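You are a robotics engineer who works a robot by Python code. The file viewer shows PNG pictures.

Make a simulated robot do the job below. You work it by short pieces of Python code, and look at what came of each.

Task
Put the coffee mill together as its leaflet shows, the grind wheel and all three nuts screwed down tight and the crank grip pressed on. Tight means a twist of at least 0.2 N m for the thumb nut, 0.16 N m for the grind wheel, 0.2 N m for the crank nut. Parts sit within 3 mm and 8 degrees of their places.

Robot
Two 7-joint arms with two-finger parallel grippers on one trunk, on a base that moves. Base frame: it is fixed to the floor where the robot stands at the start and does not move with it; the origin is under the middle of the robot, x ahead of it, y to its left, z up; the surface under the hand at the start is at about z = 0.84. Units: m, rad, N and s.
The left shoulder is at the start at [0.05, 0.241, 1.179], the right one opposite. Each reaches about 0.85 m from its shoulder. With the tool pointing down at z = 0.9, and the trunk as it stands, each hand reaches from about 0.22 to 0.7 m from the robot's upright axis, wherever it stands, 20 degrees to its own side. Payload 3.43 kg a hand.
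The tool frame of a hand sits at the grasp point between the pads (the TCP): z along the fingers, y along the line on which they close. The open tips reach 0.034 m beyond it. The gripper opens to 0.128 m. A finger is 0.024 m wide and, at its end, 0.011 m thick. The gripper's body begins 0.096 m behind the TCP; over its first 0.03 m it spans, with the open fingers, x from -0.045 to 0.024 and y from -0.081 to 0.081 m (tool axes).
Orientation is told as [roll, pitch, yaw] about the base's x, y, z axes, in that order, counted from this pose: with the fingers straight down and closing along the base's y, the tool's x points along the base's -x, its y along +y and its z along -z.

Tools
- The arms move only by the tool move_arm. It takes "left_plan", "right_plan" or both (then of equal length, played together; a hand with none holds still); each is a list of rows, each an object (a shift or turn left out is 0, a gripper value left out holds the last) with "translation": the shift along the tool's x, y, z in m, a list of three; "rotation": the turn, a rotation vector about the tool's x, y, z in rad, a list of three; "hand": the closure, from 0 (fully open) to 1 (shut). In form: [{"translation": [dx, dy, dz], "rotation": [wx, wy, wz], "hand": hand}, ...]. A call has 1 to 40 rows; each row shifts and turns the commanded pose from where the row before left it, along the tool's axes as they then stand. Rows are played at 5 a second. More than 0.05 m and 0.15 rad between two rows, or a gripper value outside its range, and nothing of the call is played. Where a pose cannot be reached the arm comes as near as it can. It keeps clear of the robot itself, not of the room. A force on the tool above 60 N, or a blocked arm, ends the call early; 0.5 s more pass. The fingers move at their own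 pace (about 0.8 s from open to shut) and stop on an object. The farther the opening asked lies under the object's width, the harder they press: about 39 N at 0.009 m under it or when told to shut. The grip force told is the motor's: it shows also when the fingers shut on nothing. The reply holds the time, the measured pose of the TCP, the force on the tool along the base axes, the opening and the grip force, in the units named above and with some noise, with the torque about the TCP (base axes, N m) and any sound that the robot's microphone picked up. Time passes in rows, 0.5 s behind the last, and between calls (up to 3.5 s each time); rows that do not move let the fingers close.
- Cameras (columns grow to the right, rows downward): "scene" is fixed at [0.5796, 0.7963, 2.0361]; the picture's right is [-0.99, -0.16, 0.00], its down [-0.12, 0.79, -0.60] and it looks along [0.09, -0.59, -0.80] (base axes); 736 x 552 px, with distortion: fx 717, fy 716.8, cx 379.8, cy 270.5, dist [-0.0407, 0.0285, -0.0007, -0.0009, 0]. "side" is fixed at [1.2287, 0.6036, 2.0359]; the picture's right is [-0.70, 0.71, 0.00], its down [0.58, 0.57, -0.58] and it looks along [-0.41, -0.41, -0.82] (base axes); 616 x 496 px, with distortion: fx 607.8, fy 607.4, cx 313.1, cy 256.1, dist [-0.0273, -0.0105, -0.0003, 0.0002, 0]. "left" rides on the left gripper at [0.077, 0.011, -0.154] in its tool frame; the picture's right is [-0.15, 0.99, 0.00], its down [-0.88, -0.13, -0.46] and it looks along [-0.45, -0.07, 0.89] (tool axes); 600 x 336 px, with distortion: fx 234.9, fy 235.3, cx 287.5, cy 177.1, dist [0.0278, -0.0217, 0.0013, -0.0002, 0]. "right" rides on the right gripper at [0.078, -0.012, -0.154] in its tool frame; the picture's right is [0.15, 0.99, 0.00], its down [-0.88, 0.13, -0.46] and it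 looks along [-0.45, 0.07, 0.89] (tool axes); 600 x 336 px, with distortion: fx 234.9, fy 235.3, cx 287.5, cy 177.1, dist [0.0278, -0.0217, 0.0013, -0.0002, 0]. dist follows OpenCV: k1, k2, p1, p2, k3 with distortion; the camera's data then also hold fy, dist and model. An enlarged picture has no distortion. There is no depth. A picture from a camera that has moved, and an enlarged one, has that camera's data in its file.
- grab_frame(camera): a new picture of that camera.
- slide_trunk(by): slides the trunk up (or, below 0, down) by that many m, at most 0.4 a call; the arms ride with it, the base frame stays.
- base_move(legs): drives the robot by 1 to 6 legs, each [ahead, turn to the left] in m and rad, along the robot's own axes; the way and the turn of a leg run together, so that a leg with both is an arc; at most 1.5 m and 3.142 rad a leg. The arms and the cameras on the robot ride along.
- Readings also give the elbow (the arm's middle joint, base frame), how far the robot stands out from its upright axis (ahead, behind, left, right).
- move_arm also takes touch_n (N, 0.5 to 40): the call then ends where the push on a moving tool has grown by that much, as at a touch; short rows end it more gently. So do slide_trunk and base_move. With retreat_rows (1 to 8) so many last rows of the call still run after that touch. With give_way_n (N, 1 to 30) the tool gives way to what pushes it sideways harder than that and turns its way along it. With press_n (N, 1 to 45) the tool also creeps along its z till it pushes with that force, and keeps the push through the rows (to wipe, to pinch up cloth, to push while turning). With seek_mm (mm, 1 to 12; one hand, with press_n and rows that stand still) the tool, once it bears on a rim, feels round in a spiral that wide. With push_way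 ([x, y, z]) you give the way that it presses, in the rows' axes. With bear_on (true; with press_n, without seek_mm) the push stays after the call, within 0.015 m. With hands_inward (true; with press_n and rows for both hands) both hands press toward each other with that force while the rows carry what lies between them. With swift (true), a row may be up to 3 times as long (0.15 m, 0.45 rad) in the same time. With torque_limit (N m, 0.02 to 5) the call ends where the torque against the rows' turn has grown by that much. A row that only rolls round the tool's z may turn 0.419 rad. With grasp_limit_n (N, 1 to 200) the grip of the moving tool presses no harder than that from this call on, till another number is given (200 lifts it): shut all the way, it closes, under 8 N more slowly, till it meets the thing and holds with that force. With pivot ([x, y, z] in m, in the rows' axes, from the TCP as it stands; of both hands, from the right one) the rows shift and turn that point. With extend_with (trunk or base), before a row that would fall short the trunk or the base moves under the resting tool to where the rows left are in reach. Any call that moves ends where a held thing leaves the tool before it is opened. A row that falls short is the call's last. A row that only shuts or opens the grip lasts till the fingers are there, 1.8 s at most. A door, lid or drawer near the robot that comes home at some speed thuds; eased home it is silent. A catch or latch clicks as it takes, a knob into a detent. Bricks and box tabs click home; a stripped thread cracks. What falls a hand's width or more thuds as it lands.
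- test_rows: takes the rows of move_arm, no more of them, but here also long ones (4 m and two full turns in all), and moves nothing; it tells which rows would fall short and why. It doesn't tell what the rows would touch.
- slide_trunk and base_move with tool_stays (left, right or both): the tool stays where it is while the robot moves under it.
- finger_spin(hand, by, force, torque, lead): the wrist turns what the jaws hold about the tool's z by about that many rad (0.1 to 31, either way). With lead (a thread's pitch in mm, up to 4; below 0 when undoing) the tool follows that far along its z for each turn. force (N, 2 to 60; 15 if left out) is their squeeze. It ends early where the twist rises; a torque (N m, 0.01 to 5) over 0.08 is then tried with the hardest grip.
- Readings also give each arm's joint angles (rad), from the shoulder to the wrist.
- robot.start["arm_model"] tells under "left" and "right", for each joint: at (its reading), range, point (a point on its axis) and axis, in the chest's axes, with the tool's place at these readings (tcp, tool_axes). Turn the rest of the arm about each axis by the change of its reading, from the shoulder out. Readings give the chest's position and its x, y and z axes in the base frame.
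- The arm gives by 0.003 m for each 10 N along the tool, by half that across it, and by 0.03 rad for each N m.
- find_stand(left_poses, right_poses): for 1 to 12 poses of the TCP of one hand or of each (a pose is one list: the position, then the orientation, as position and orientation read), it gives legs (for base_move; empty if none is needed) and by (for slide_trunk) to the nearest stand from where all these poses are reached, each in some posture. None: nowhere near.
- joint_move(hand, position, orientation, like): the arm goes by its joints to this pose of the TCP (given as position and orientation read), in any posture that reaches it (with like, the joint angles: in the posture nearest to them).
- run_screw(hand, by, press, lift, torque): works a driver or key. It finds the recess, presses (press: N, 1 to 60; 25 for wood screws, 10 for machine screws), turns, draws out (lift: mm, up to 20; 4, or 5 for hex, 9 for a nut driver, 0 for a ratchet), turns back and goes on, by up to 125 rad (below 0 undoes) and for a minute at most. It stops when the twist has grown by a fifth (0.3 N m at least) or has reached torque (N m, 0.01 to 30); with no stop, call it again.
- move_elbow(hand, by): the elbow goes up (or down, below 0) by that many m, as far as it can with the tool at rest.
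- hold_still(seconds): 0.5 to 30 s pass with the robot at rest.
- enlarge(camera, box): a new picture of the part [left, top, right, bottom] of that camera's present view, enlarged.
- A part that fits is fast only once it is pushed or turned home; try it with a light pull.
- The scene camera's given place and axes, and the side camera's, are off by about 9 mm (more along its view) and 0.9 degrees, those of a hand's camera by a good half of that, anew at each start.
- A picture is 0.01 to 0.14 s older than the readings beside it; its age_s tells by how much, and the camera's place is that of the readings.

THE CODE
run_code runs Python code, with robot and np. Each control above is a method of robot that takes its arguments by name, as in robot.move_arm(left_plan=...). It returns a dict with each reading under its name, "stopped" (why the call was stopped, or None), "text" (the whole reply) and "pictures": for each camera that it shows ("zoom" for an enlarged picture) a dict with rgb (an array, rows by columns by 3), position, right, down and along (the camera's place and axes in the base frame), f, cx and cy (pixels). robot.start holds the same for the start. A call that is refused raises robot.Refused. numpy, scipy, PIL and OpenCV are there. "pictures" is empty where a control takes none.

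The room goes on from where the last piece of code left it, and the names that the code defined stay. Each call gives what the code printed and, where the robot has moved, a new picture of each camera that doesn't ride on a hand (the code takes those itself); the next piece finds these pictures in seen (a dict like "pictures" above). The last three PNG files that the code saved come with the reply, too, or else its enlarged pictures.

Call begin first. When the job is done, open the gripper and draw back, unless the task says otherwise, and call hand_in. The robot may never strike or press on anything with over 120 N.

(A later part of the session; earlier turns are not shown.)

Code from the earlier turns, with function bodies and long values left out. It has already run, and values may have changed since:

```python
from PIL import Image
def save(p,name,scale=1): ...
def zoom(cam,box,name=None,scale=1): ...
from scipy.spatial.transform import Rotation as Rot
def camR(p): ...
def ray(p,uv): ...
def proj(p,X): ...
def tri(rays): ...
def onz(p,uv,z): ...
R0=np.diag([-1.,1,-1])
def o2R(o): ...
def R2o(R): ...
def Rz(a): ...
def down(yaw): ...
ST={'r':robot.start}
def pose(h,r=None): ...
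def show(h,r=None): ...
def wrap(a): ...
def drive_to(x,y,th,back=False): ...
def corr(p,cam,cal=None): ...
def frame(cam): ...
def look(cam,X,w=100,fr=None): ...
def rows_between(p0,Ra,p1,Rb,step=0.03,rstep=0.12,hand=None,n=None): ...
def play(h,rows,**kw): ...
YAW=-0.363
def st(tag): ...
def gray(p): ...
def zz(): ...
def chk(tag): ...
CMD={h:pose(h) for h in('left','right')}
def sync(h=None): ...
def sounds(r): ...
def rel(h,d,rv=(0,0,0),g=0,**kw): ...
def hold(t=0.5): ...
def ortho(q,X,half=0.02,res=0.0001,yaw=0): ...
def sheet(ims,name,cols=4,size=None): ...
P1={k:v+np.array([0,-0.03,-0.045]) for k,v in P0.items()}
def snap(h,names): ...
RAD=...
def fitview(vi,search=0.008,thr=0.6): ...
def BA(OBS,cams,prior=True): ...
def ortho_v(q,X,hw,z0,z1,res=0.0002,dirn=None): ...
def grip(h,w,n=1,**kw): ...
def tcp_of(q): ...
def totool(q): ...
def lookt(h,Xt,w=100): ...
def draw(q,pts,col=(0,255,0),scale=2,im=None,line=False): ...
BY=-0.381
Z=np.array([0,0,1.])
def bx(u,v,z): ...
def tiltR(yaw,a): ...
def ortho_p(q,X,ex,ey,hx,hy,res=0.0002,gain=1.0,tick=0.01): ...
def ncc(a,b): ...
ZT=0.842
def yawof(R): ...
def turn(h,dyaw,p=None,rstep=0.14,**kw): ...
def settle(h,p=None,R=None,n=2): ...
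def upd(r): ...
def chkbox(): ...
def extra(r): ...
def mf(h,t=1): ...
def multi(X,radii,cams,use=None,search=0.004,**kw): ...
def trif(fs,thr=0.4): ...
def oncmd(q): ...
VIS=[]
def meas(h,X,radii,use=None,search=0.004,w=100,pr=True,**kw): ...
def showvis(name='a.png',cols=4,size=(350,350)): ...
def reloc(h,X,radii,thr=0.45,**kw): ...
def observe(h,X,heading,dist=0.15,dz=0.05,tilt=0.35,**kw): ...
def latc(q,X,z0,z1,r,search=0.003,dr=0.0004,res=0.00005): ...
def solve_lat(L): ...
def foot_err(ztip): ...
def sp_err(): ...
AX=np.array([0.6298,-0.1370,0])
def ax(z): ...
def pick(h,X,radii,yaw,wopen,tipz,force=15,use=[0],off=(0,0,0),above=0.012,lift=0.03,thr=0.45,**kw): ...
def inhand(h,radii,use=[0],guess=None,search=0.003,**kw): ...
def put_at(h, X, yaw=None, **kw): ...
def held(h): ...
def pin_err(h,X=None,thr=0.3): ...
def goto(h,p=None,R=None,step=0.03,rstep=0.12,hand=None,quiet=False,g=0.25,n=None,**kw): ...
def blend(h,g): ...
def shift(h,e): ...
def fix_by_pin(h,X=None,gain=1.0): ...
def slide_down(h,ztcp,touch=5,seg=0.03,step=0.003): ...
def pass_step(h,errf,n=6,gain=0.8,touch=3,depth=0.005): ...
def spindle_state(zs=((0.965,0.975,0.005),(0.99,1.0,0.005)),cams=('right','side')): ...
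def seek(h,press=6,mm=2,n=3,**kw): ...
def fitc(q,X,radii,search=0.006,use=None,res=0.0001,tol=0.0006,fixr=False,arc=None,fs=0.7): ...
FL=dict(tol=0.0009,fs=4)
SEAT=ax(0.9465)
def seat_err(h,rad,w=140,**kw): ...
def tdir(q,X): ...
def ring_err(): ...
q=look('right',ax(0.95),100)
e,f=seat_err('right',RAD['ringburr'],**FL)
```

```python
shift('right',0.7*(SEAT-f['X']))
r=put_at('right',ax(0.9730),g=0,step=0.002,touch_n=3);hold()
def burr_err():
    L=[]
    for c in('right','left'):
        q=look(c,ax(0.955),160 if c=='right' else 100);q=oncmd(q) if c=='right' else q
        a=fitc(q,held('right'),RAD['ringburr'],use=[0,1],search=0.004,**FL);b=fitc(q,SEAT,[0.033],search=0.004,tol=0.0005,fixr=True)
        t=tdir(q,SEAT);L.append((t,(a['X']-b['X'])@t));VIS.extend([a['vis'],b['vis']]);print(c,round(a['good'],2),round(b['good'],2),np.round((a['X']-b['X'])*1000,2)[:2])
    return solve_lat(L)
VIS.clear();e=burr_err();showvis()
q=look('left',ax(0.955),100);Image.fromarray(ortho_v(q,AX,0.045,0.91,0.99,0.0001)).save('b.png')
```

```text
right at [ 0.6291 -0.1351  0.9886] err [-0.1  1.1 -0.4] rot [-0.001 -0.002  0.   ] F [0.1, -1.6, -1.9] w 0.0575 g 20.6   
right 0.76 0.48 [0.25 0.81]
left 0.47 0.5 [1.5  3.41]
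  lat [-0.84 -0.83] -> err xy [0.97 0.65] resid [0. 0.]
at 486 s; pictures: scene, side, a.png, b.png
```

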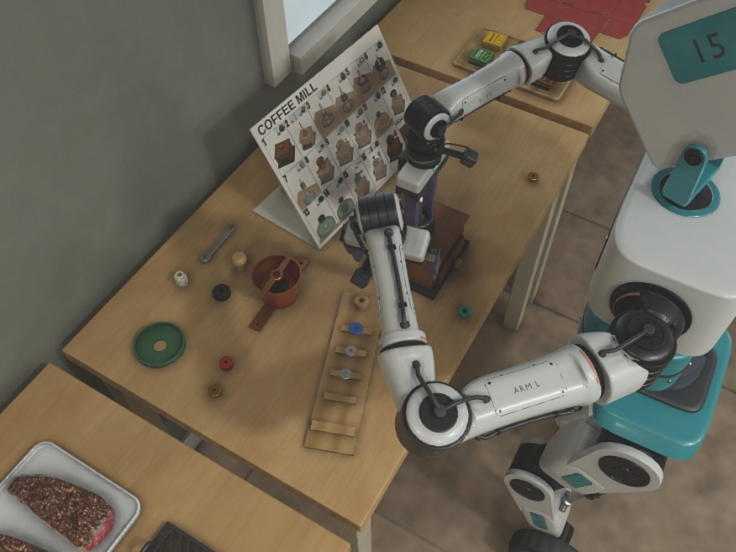

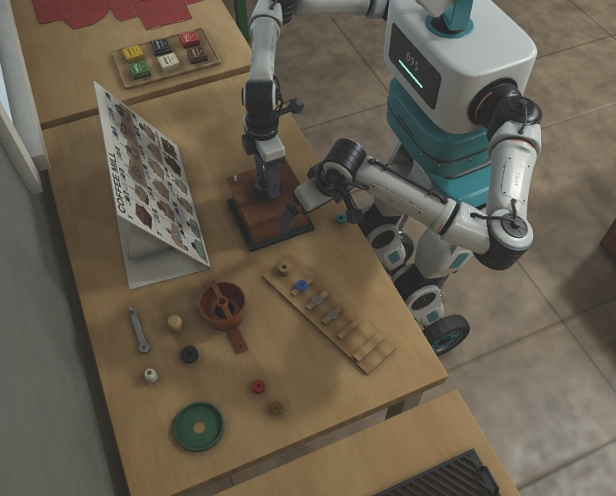

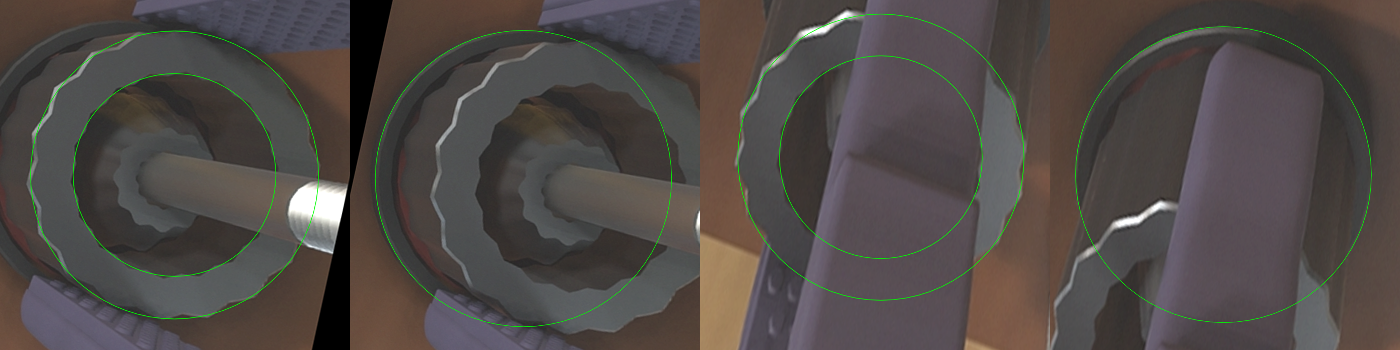

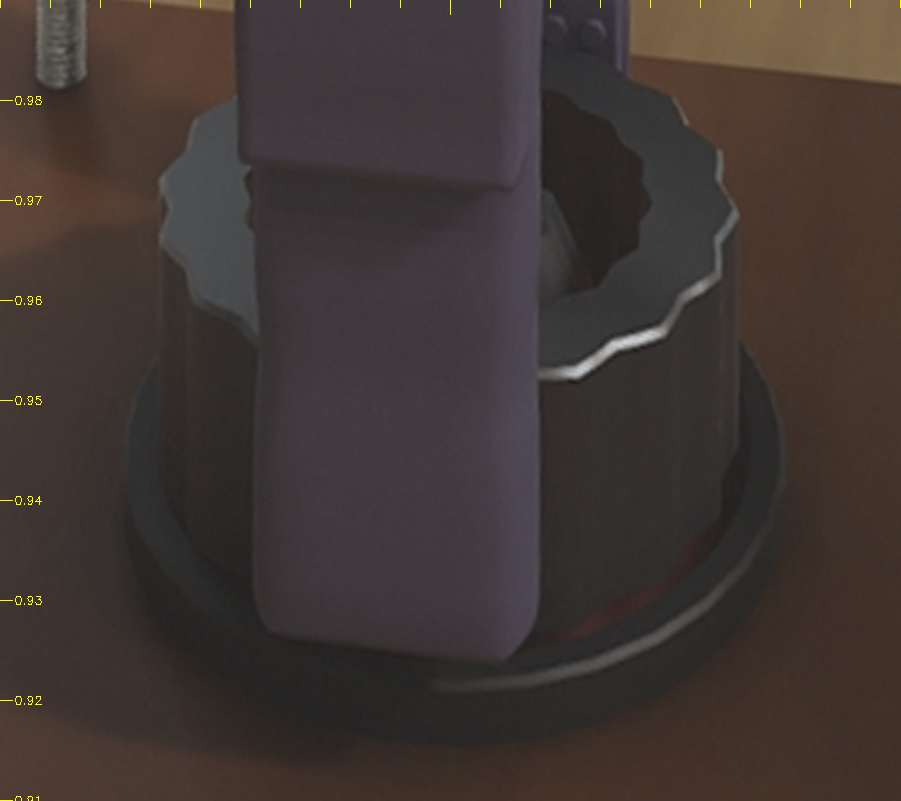

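```python
for i in range(5):
    rel('right',-0.7*e,quiet=True);hold();e=burr_err()
    if np.linalg.norm(e)<0.0004 or np.linalg.norm(e)>0.002: break
r=rel('right',[0,0,-0.008],step=0.001,touch_n=4);hold();print('bottom',held('right')[2]-0.024);mf('right')
VIS.clear();e=burr_err();VIS.clear()
q=look('left',ax(0.955),100);Image.fromarray(ortho_v(q,AX,0.045,0.91,0.99,0.0001)).save('b.png')
```

```text
right 0.72 0.5 [0.23 0.83]
left 0.49 0.41 [1.53 3.11]
  lat [-0.86 -0.91] -> err xy [1.05 0.66] resid [0. 0.]
right 0.72 0.48 [-1.45 -0.26]
left 0.46 0.39 [0.93 2.8 ]
  lat [ 0.55 -0.39] -> err xy [ 0.28 -0.62] resid [-0.  0.]
right 0.75 0.33 [-1.9  -0.02]
left 0.45 0.42 [-0.36  1.94]
  lat [0.41 0.72] -> err xy [-0.78 -0.25] resid [-0. -0.]
right 0.74 0.41 [-0.13  0.46]
left 0.47 0.5 [1.13 3.03]
  lat [-0.42 -0.54] -> err xy [0.61 0.3 ] resid [0. 0.]
right 0.74 0.41 [-1.72  0.04]
left 0.44 0.46 [0.1  2.27]
  lat [0.31 0.33] -> err xy [-0.38 -0.24] resid [-0. -0.]
right at [ 0.6271 -0.137   0.985 ] err [-0.6 -0.3  4. ] rot [-0.001 -0.002  0.002] F [-0.2, -0.6, -3.0] w 0.0575 g 19.6 STOP stopped in row 6 (right hand): the force on the tool changed by as much as  
bottom 0.945002697911904
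right mean F [-0.13, -0.13, -2.26] T [0.04, 0.0, 0.03] []
right 0.71 0.52 [-0.42 -0.05]
left 0.47 0.39 [0.1  2.53]
  lat [0.13 0.38] -> err xy [-0.39 -0.05] resid [-0. -0.]
at 494 s; pictures: scene, side, b.png
```

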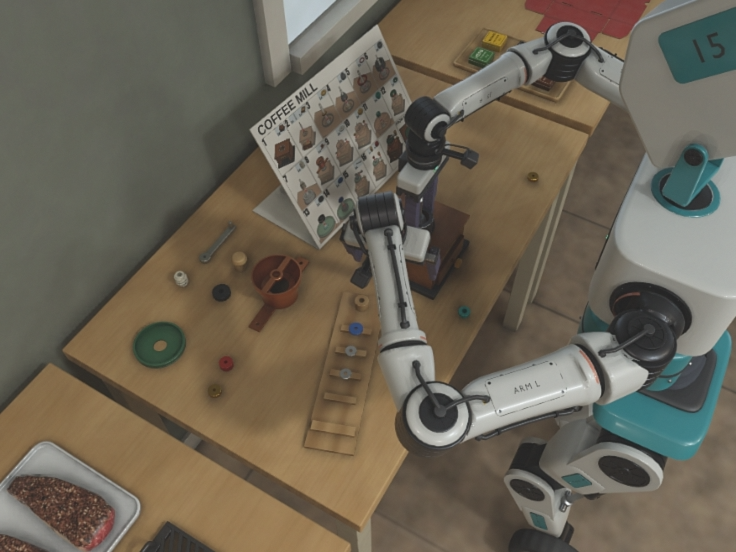

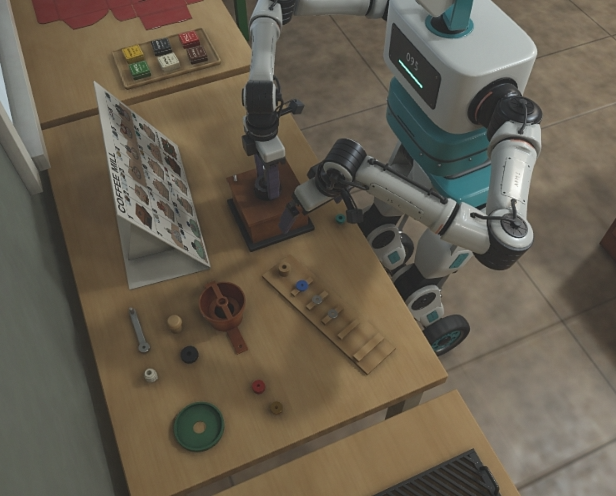

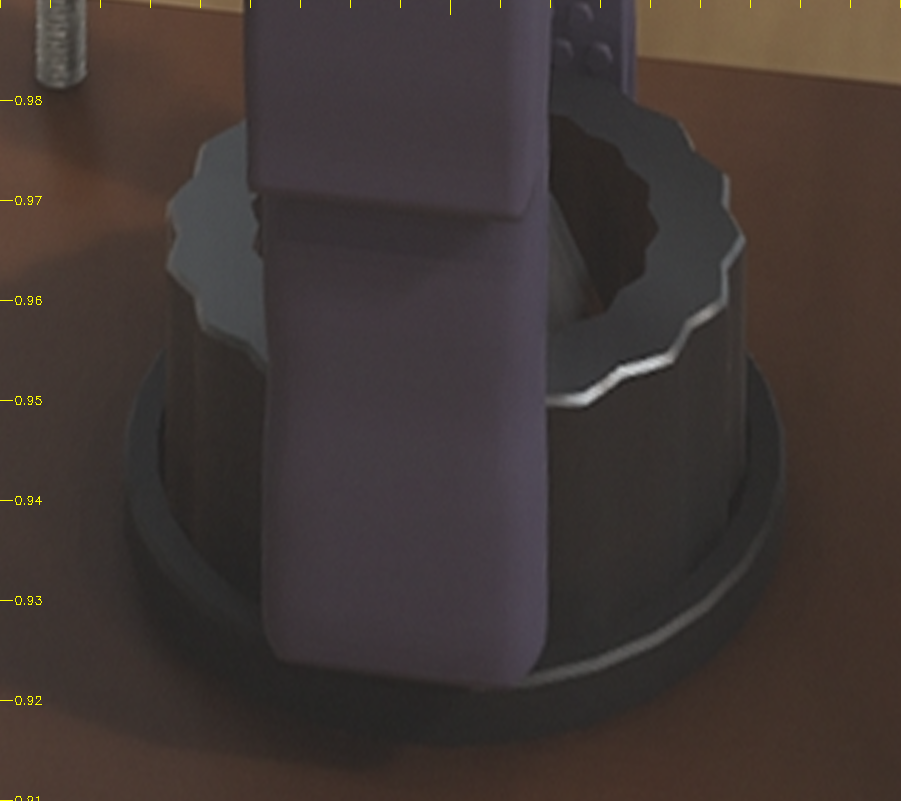

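```python
grip('right',0.072);hold(0.5)
goto('right',[*CMD['right'][0][:2],1.13],step=0.015,g=0.4)
goto('right',[0.48,-0.25,1.13],quiet=True)
q=look('left',ax(0.955),100);Image.fromarray(ortho_v(q,AX,0.045,0.91,0.99,0.0001)).save('b.png')
goto('left',[0.66,0.25,1.13],down(YAW),quiet=True)
fs=multi(ax(0.9685),RAD['ringburr'],['scene','side'],use=[0,1],**FL);trif(fs)
fs=multi(SEAT,[0.033],['scene','side'],tol=0.0005);trif(fs,0.2)
for k in ['worm','lid','crankhub','crankpin','wheel','grip','hopper','rednut','nutL','bearing']:
    print(k,round(P1[k]@np.array([np.cos(YAW),np.sin(YAW),0]),3),round(P1[k]@np.array([-np.sin(YAW),np.cos(YAW),0]),3))
fr=frame('scene')
for uv in [(362,526),(590,132),(64,350),(395,68)]:
    X=onz(fr,uv,ZT);print(X,round(X@np.array([np.cos(YAW),np.sin(YAW),0]),3),round(X@np.array([-np.sin(YAW),np.cos(YAW),0]),3))
L=[[*P1[k][:2],0.876,0,0,YAW] for k in ['worm','lid','crankhub']]
print(robot.find_stand(left_poses=L)['text'])
```

```text
right at [ 0.6281 -0.1354  1.1323] err [0.4 1.3 2.3] rot [-0.001 -0.002  0.   ] F [-0.2, 1.0, 0.5] w 0.0714 g 0.0   
  scene [ 0.6296 -0.1375  0.9685] [19.86 28.22] 0.74
  side [ 0.6294 -0.1373  0.9685] [19.88 28.35] 0.72
  tri [ 0.6296 -0.1371  0.9688] [0.08 0.08]
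  scene [ 0.6296 -0.1378  0.9465] [32.98] 0.44
  side [ 0.6291 -0.1376  0.9465] [33.06] 0.61
  tri [ 0.6296 -0.137   0.9474] [0.01 0.01]
worm 1.028 0.395
lid 0.971 0.537
crankhub 1.024 0.323
crankpin 1.024 0.228
wheel 0.939 0.378
grip 0.945 0.302
hopper 0.836 0.319
rednut 0.831 0.508
nutL 0.815 0.566
bearing 0.637 0.095
[0.6537 0.4428 0.842 ] 0.454 0.646
[ 0.2482 -0.5853  0.842 ] 0.44 -0.459
[1.2815 0.194  0.842 ] 1.129 0.636
[ 0.7574 -0.7608  0.842 ] 0.978 -0.442
legs: [[0.0, 0.983], [0.2704, 0.0], [0.0, -2.553]]
by: -0.2
at 504 s; pictures: scene, side, b.png
```

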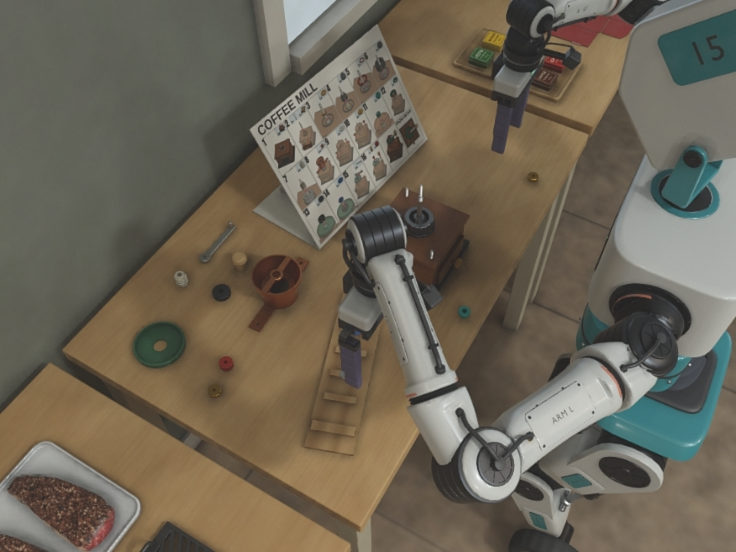

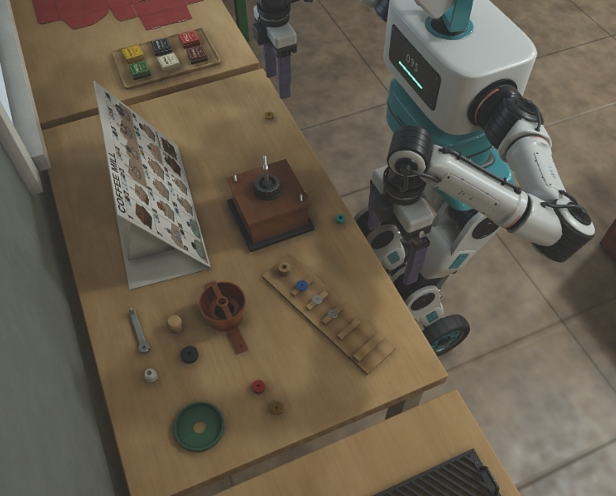

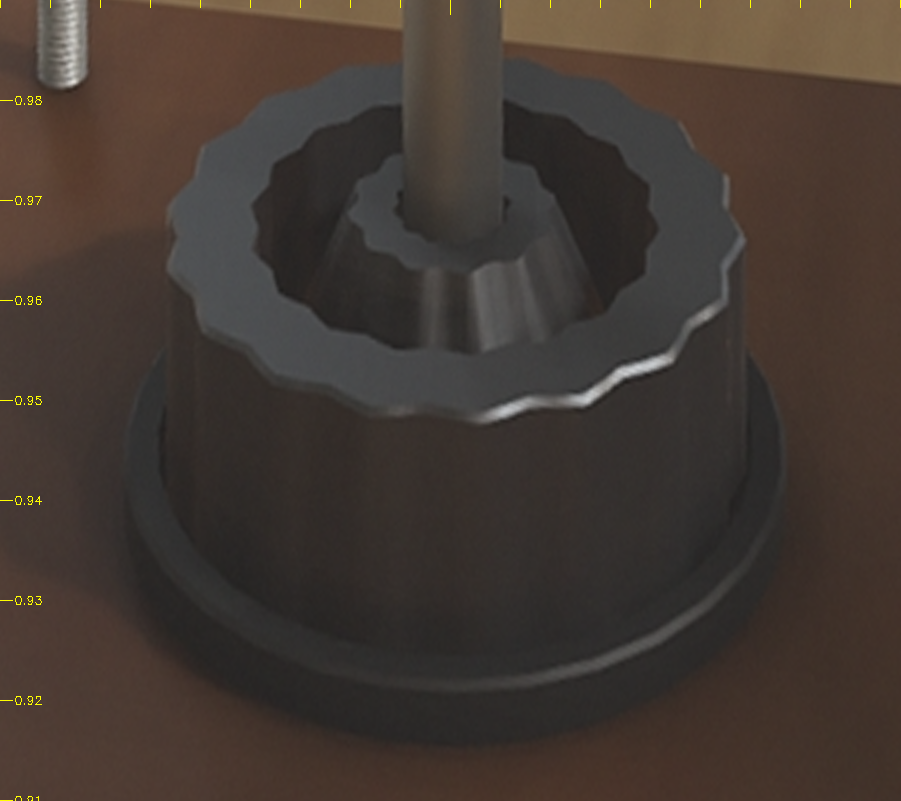

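```python
un=np.array([np.cos(YAW),np.sin(YAW),0]);vn=np.array([-np.sin(YAW),np.cos(YAW),0])
def uv_(u,v,z): return u*un+v*vn+z*Z
goto('left',uv_(0.62,0.40,1.10),down(YAW-np.pi/2-0.6),quiet=True)
fl=frame('left');save(fl,'c.png',2)
za=zoom('scene',[480,180,736,552],'a.png',1.8);zb=zoom('side',[330,0,616,350],'b.png',1.8)
za=corr(za,'scene');zb=corr(zb,'side')
print(ST['r']['robot x, y, heading'],ST['r']['stands out'])
```

```text
[0.1616, 0.0425, -0.361] [0.559, 0.28, 0.532, 0.485]
at 509 s; pictures: scene, side, c.png, a.png, b.png
```

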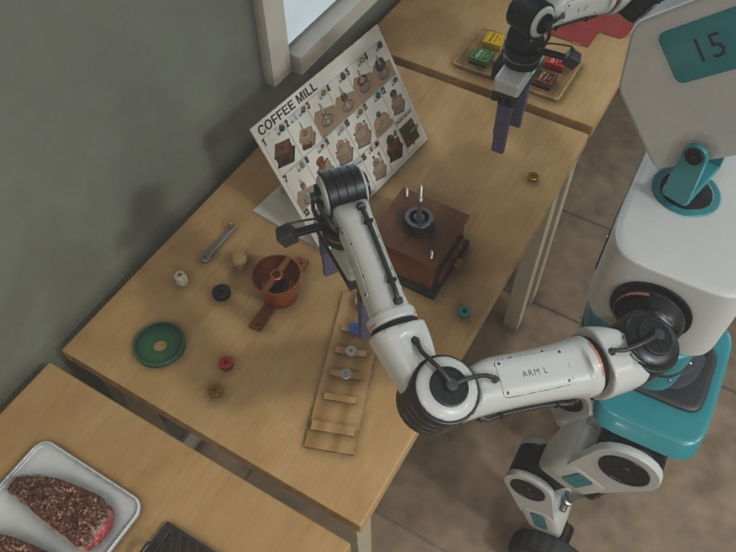

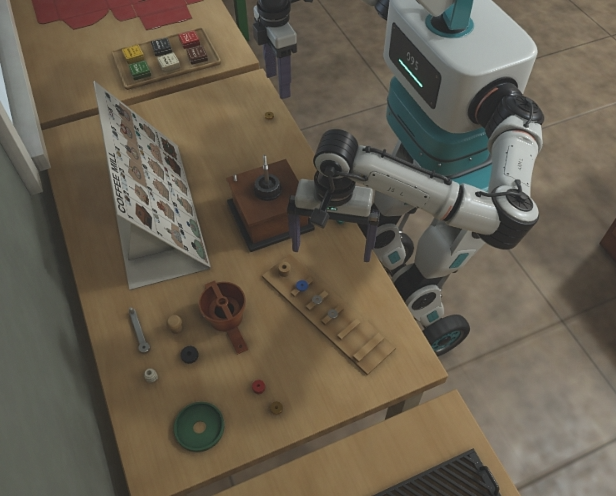

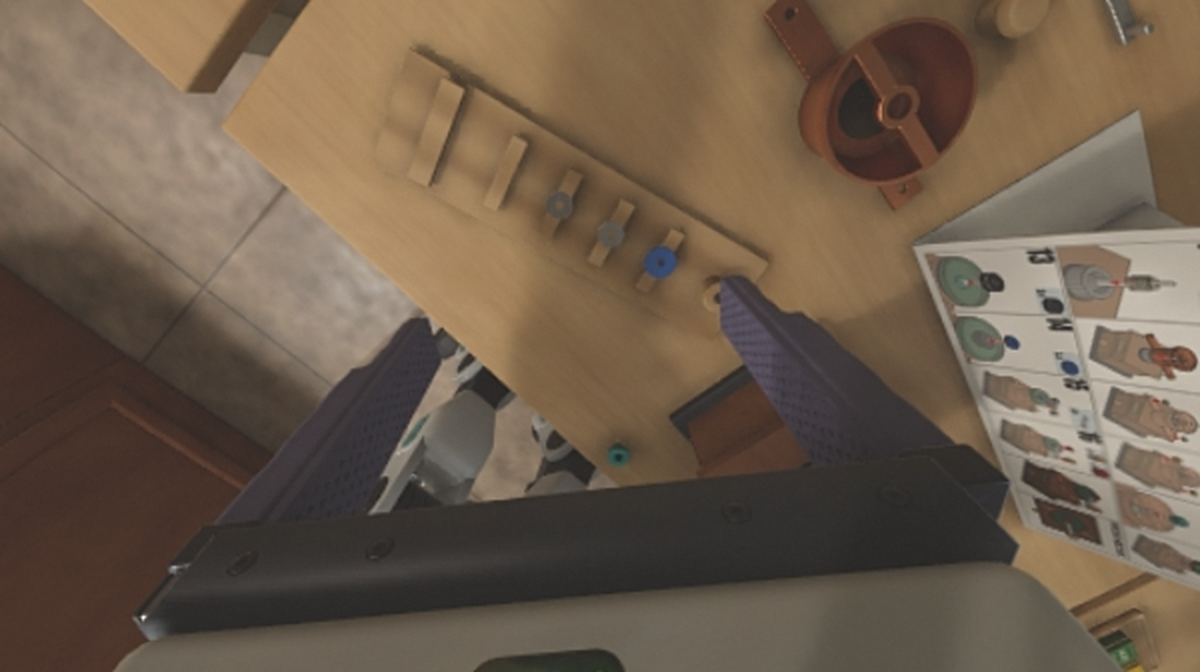

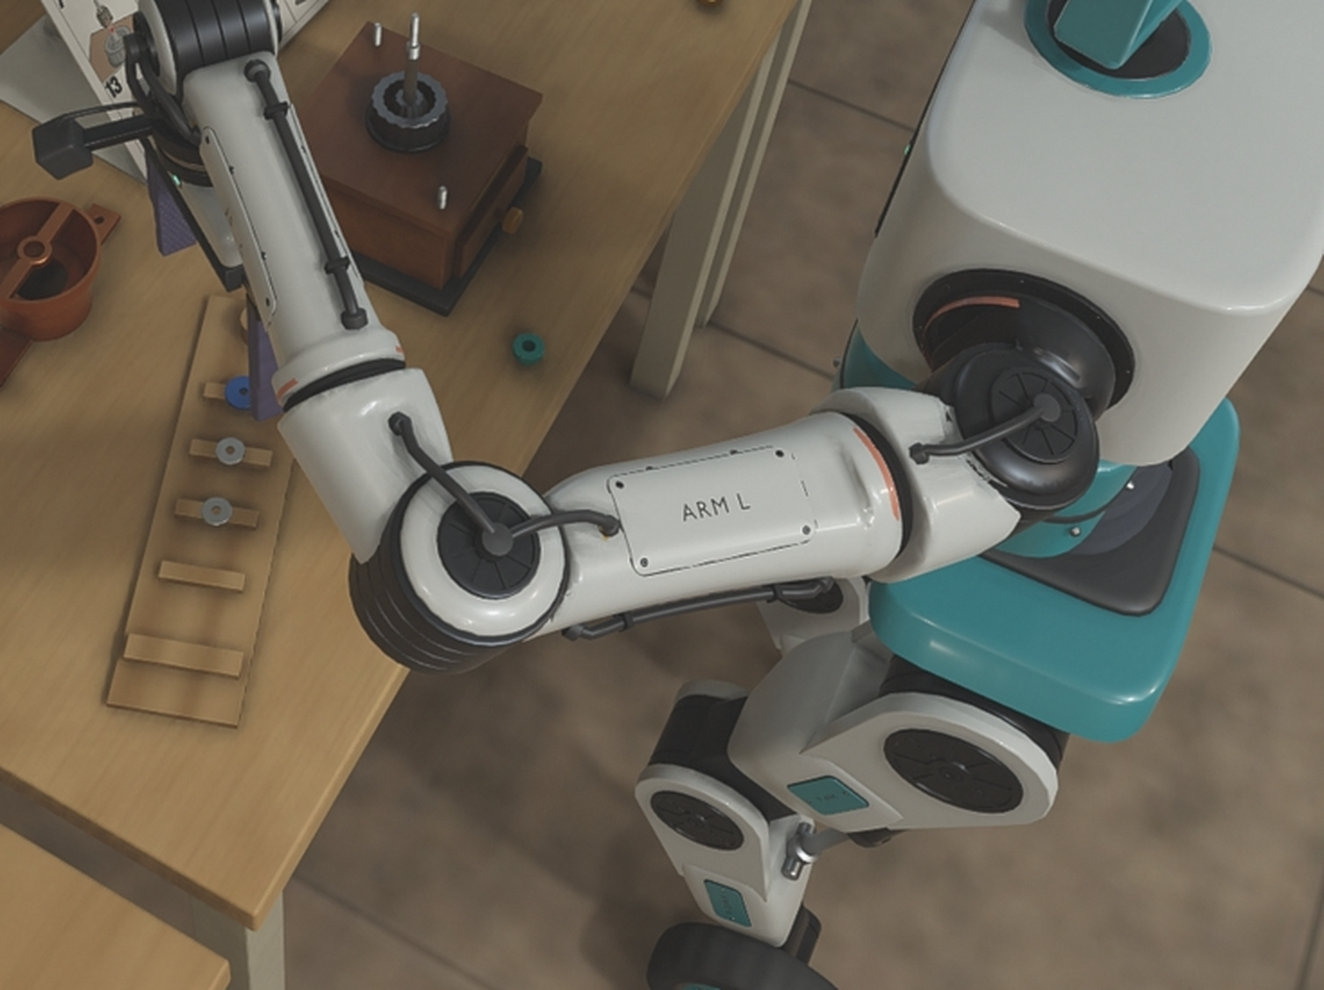

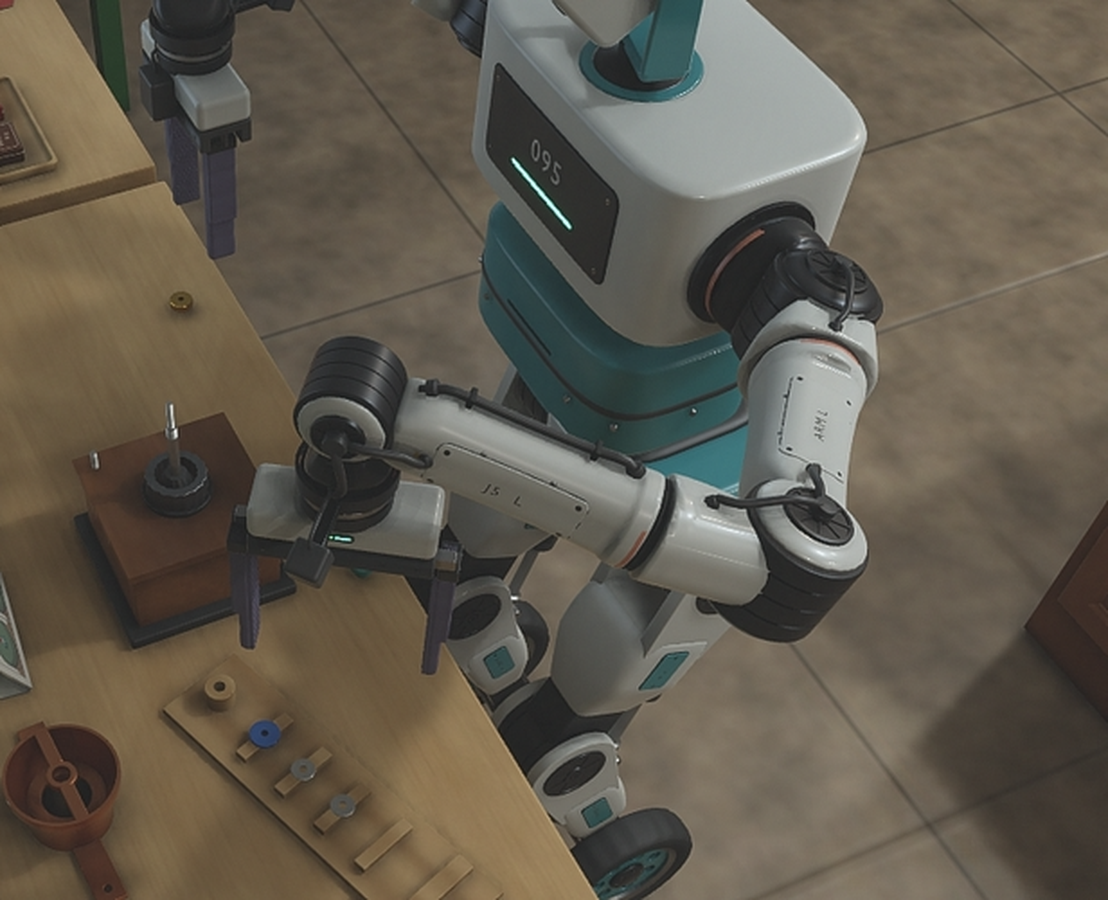

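```python
print('cabinet corner',[ (round(X@un,3),round(X@vn,3)) for X in [onz(zb,(1028/1.8,625/1.8),0),onz(zb,(1108/1.8,720/1.8),0)]])
goto('left',uv_(0.60,0.36,1.22),down(YAW-np.pi),quiet=True)
goto('left',uv_(0.50,0.30,1.20),Rz(YAW-np.pi)@Rot.from_rotvec([0,-0.3,0]).as_matrix()@R0,quiet=True)
fl=frame('left');save(fl,'c.png',2)
za=zoom('scene',[480,180,736,552],'a.png',1.8);zb=zoom('side',[330,0,616,350],'b.png',1.8)
za=corr(za,'scene');zb=corr(zb,'side')
```

```text
cabinet corner [(np.float64(-0.769), np.float64(0.156)), (np.float64(-0.761), np.float64(0.354))]
at 513 s; pictures: scene, side, c.png, a.png, b.png
```

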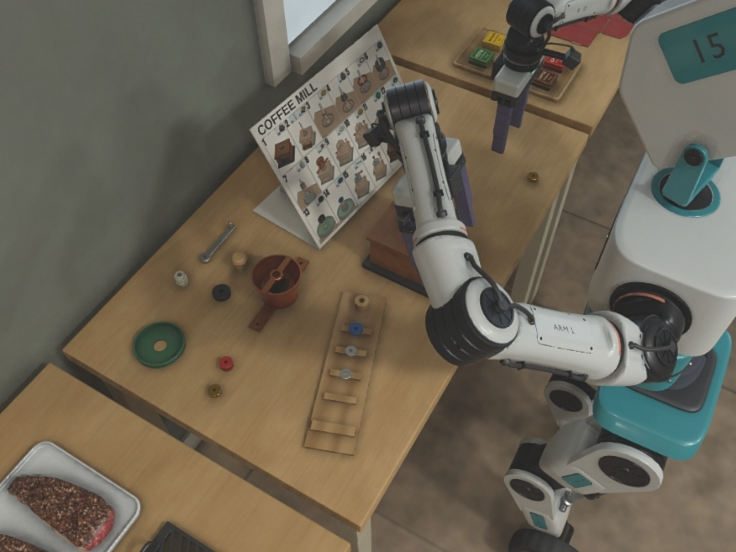

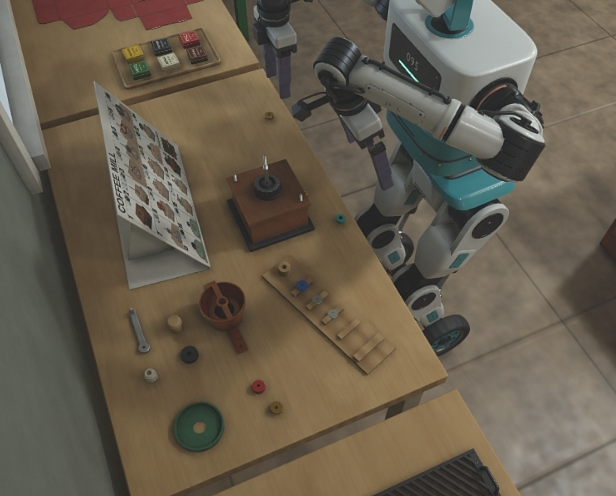

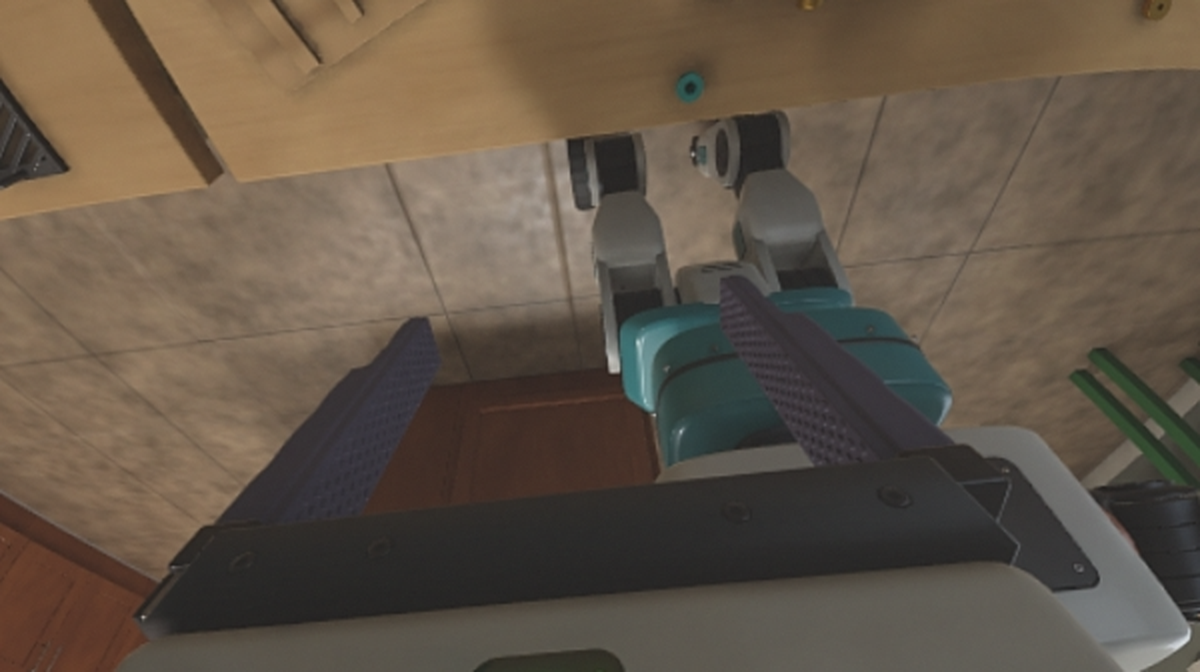

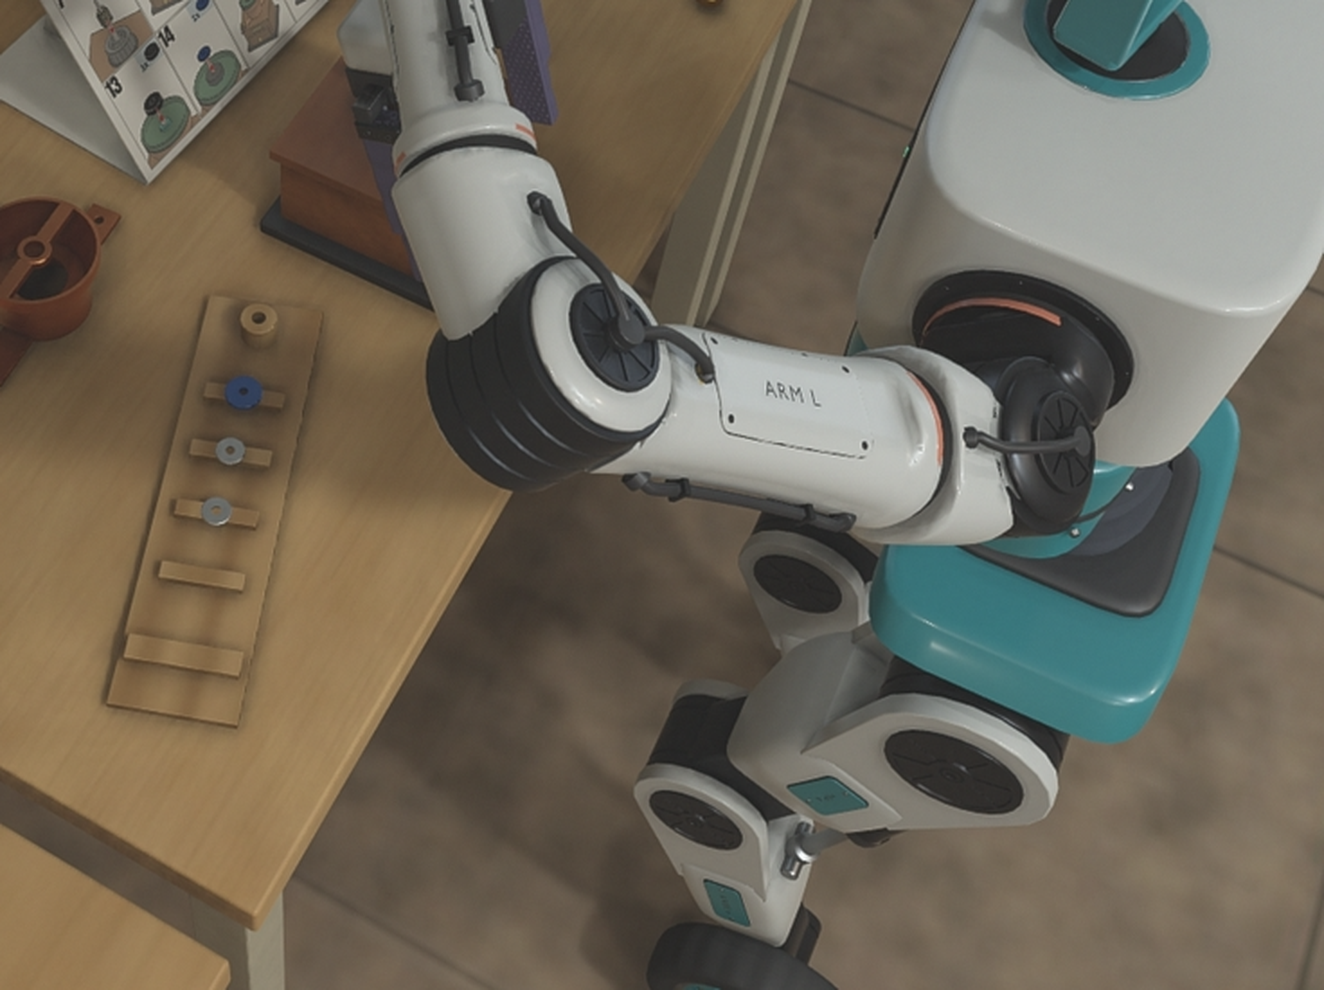

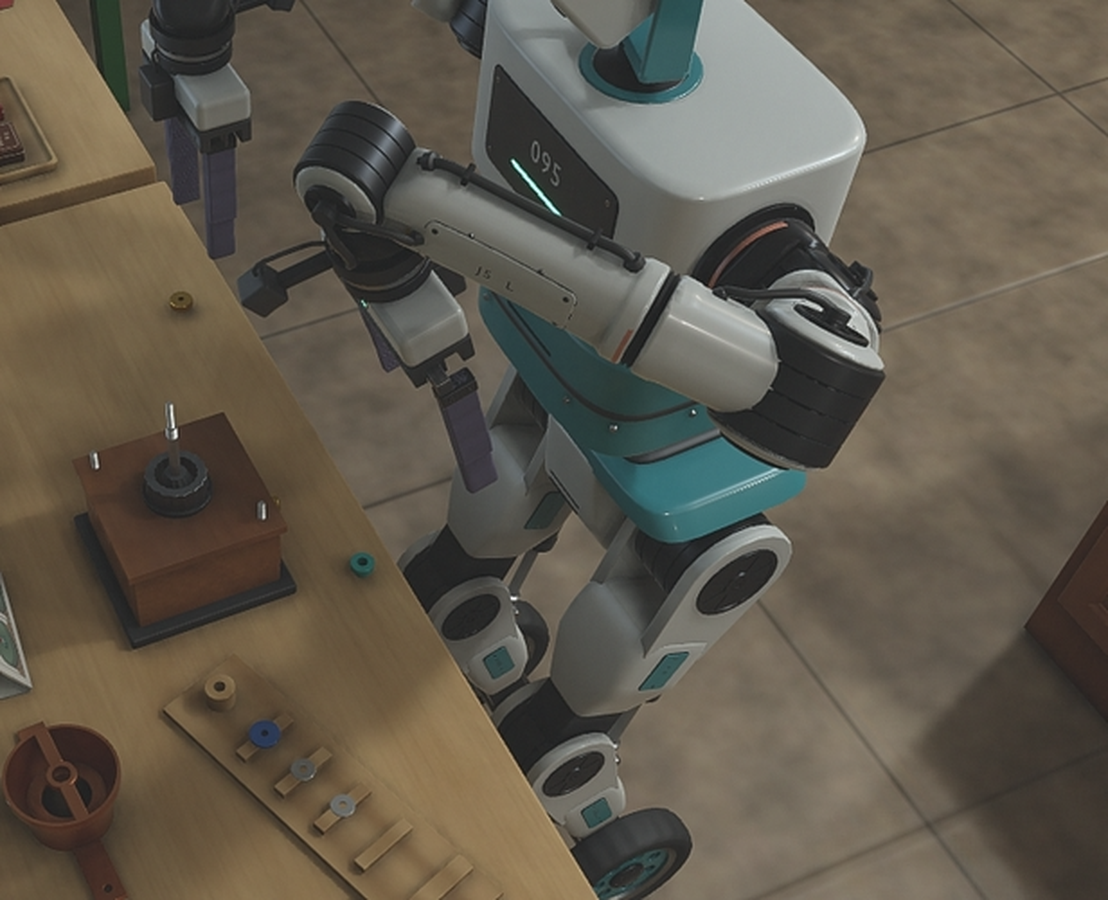

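```python
bxy=np.array([*ST['r']['robot x, y, heading'][:2],0]);bh=ST['r']['robot x, y, heading'][2]
def inrob(X): return Rz(-bh)@(X-bxy)
for n,a,b in [('hip front-left top',(915,630),(678,515)),('hip axle',(955,772),(735,582)),('knee axle',(700,820),(575,773)),('right knee',(800,584),(472,617)),('waist screw',(1077,532),(693,411)),('neck',(1115,45),(645,72))]:
    X,e=tri([ray(za,np.array(a)/1.8),ray(zb,np.array(b)/1.8)]);print(n,inrob(X),np.round(e[0],3))
for n,a,b in [('waist screw front L',(712,350),(612,428)),('waist screw L',(665,370),(693,411)),('front2',(768,337),(567,399))]:
    X,e=tri([ray(fl,np.array(a)/2),ray(zb,np.array(b)/1.8)]);print(n,inrob(X),np.round(e[0],3))
print('hip rear-left',inrob(onz(za,np.array((1140,705))/1.8,0.83)))
print('wheel',inrob(onz(zb,np.array((627,875))/1.8,0.10)))
print('tableleg',[ (round(X@un,3),round(X@vn,3)) for X in [onz(za,(265/1.8,985/1.8),0.72)]])
```

```text
hip front-left top [0.0172 0.1457 0.8242] 0.003
hip axle [-0.0513  0.1855  0.7259] 0.0
knee axle [0.0923 0.1823 0.4219] 0.0
right knee [ 0.0944 -0.0758  0.4225] 0.0
waist screw [-0.0574  0.0423  0.8539] 0.004
neck [0.0668 0.0055 1.2661] 0.0
waist screw front L [0.0547 0.0569 0.8948] 0.006
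waist screw L [0.0066 0.1055 0.9087] 0.021
front2 [ 0.0659 -0.0095  0.8879] 0.012
hip rear-left [-0.1342  0.1316  0.83  ]
wheel [-0.0299  0.2112  0.1   ]
tableleg [(np.float64(0.448), np.float64(0.653))]
at 513 s; pictures: none, as the robot has not moved
```

```python
goto('left',uv_(0.55,0.33,1.20),down(YAW-np.pi),quiet=True)
turn('left',np.pi,uv_(0.54,0.30,1.18))
goto('right',uv_(0.54,-0.10,1.18),down(YAW),quiet=True)
HB=YAW-0.7
SB=uv_(0.26,0.23,0);hb=np.array([np.cos(HB),np.sin(HB),0]);SC=SB-0.12*hb
r=drive_to(SC[0],SC[1],HB);hold();sync();print(extra(r))
def where():
    b=ST['r']['robot x, y, heading'];X=np.array([b[0],b[1],0]);print('base u,v,head',round(X@un,3),round(X@vn,3),round(b[2]-YAW,3))
where()
```

```text
left at [0.6108 0.0896 1.1804] err [-0.5  0.9  0.4] rot [-0.003 -0.003  0.002] F [1.3, 0.3, 0.3] w 0.1273 g 0.1   
None [0.2651, 0.224, -1.069] [0.452, 0.28, 0.492, 0.502]
[]
base u,v,head 0.168 0.303 -0.706
at 533 s; pictures: scene, side
```

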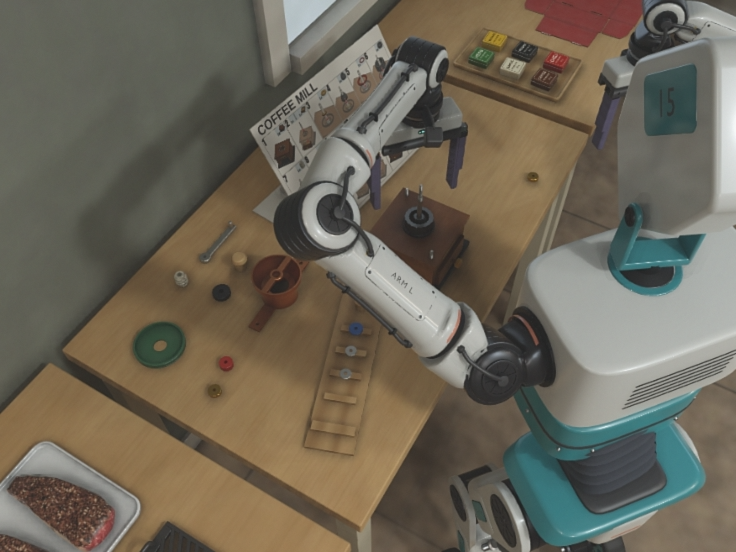

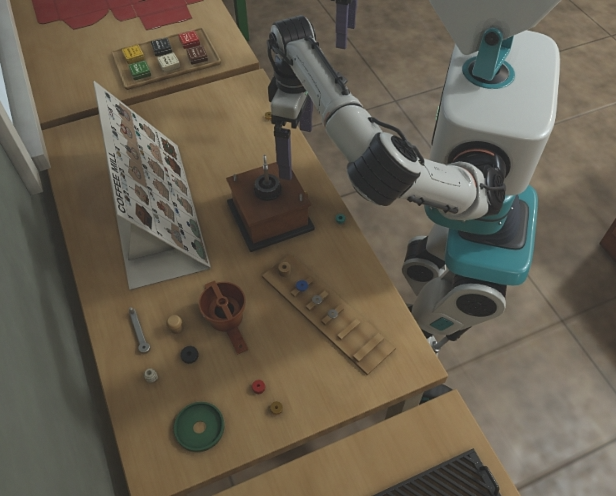

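```python
def advance(d,**kw):
    r=upd(robot.base_move(legs=[[float(d),0]],**kw));hold();sync();print(r['stopped'],extra(r));where();return r
def test(h,p,R):
    p0,Ra=CMD[h];r=robot.test_rows(**{h+'_plan':rows_between(p0,Ra,np.array(p,float),R,0.05,0.15)});print(r['text'][-400:])
goto('left',uv_(0.72,0.46,1.12),down(YAW),quiet=True)
advance(0.12)
for k in['worm','crankhub','lid']: test('left',[*P1[k][:2],0.876],down(YAW))
test('left',[*P1['worm'][:2],0.95],down(YAW))
```

```text
left at [0.824  0.1633 1.1227] err [-12.4 -11.1   2.7] rot [ 0.004  0.003 -0.043] F [-0.6, 0.4, 0.4] w 0.1273 g 0.1   ['left hand out of reach, approached as far as the arm can: row 10 (row 10: joint 1, 6 at its end (1 is at the shoulder); short by 0.018 m and 0.035 rad)']
None []
base u,v,head 0.258 0.229 -0.704
every row is in reach
every row is in reach
every row is in reach
every row is in reach
at 538 s; pictures: scene, side
```

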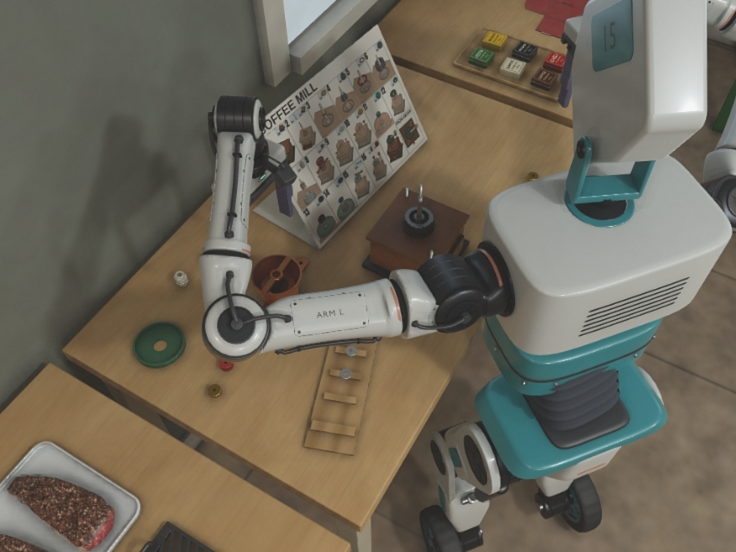

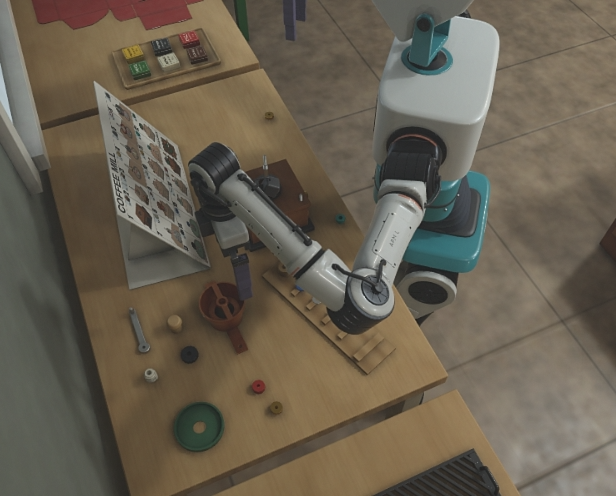

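```python
goto('left',uv_(0.93,0.40,0.99),tiltR(YAW,0.35),g=0.4)
q=look('left',P1['worm']-0.015*Z,100);Image.fromarray(ortho_v(q,P1['worm'],0.025,0.825,0.89,0.0001)).save('b.png')
VIS.clear()
goto('left',[*P1['worm'][:2],0.95],down(YAW),g=0.4)
pick('left',P1['worm'],RAD['worm'],YAW,0.040,0.848,force=15);mf('left')
save(lookt('left',[0,0,0.02]),'c.png',2);showvis()
```

```text
left at [1.0125 0.043  0.9888] err [ 1.1 -0.7 -1.2] rot [-0.001  0.003  0.   ] F [-0.3, 0.5, -0.9] w 0.1273 g 0.0   
left at [1.1015 0.0033 0.95  ] err [-0.1 -0.7  0. ] rot [ 0.003 -0.001 -0.006] F [-0.5, -0.3, 0.3] w 0.1273 g 0.0   
left at [1.1007 0.004  0.915 ] err [-0.9 -0.  -0.4] rot [ 0.002 -0.002  0.   ] F [-0.1, -0.7, 0.7] w 0.0394 g 0.1   
  meas [1.1021 0.0045 0.8714] d [0.46 0.44] r [5.4] 0.94
left at [1.1015 0.0037 0.8799] err [-0.1 -0.3 -0.1] rot [-0.    -0.001 -0.   ] F [-0.8, 0.9, -1.0] w 0.0394 g 0.0   
  meas [1.102  0.0055 0.8714] d [0.32 1.49] r [5.38] 0.98
  meas [1.1012 0.003  0.8714] d [-0.44 -1.04] r [5.38] 0.93
  meas [1.102  0.0042 0.8714] d [0.37 0.14] r [5.38] 0.98
gripped 0.0231 15.3 [0.34, -0.27, -0.35]
left at [1.1007 0.0038 0.908 ] err [-0.9 -0.2 -2. ] rot [-0.    -0.001 -0.   ] F [1.5, -0.1, -0.5] w 0.0231 g 15.2   
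  in hand [-0.25  0.21  8.64] r [5.37] 0.88
left mean F [-0.12, -0.13, -0.37] T [0.03, 0.02, -0.01] []
at 561 s; pictures: scene, side, b.png, c.png, a.png
```

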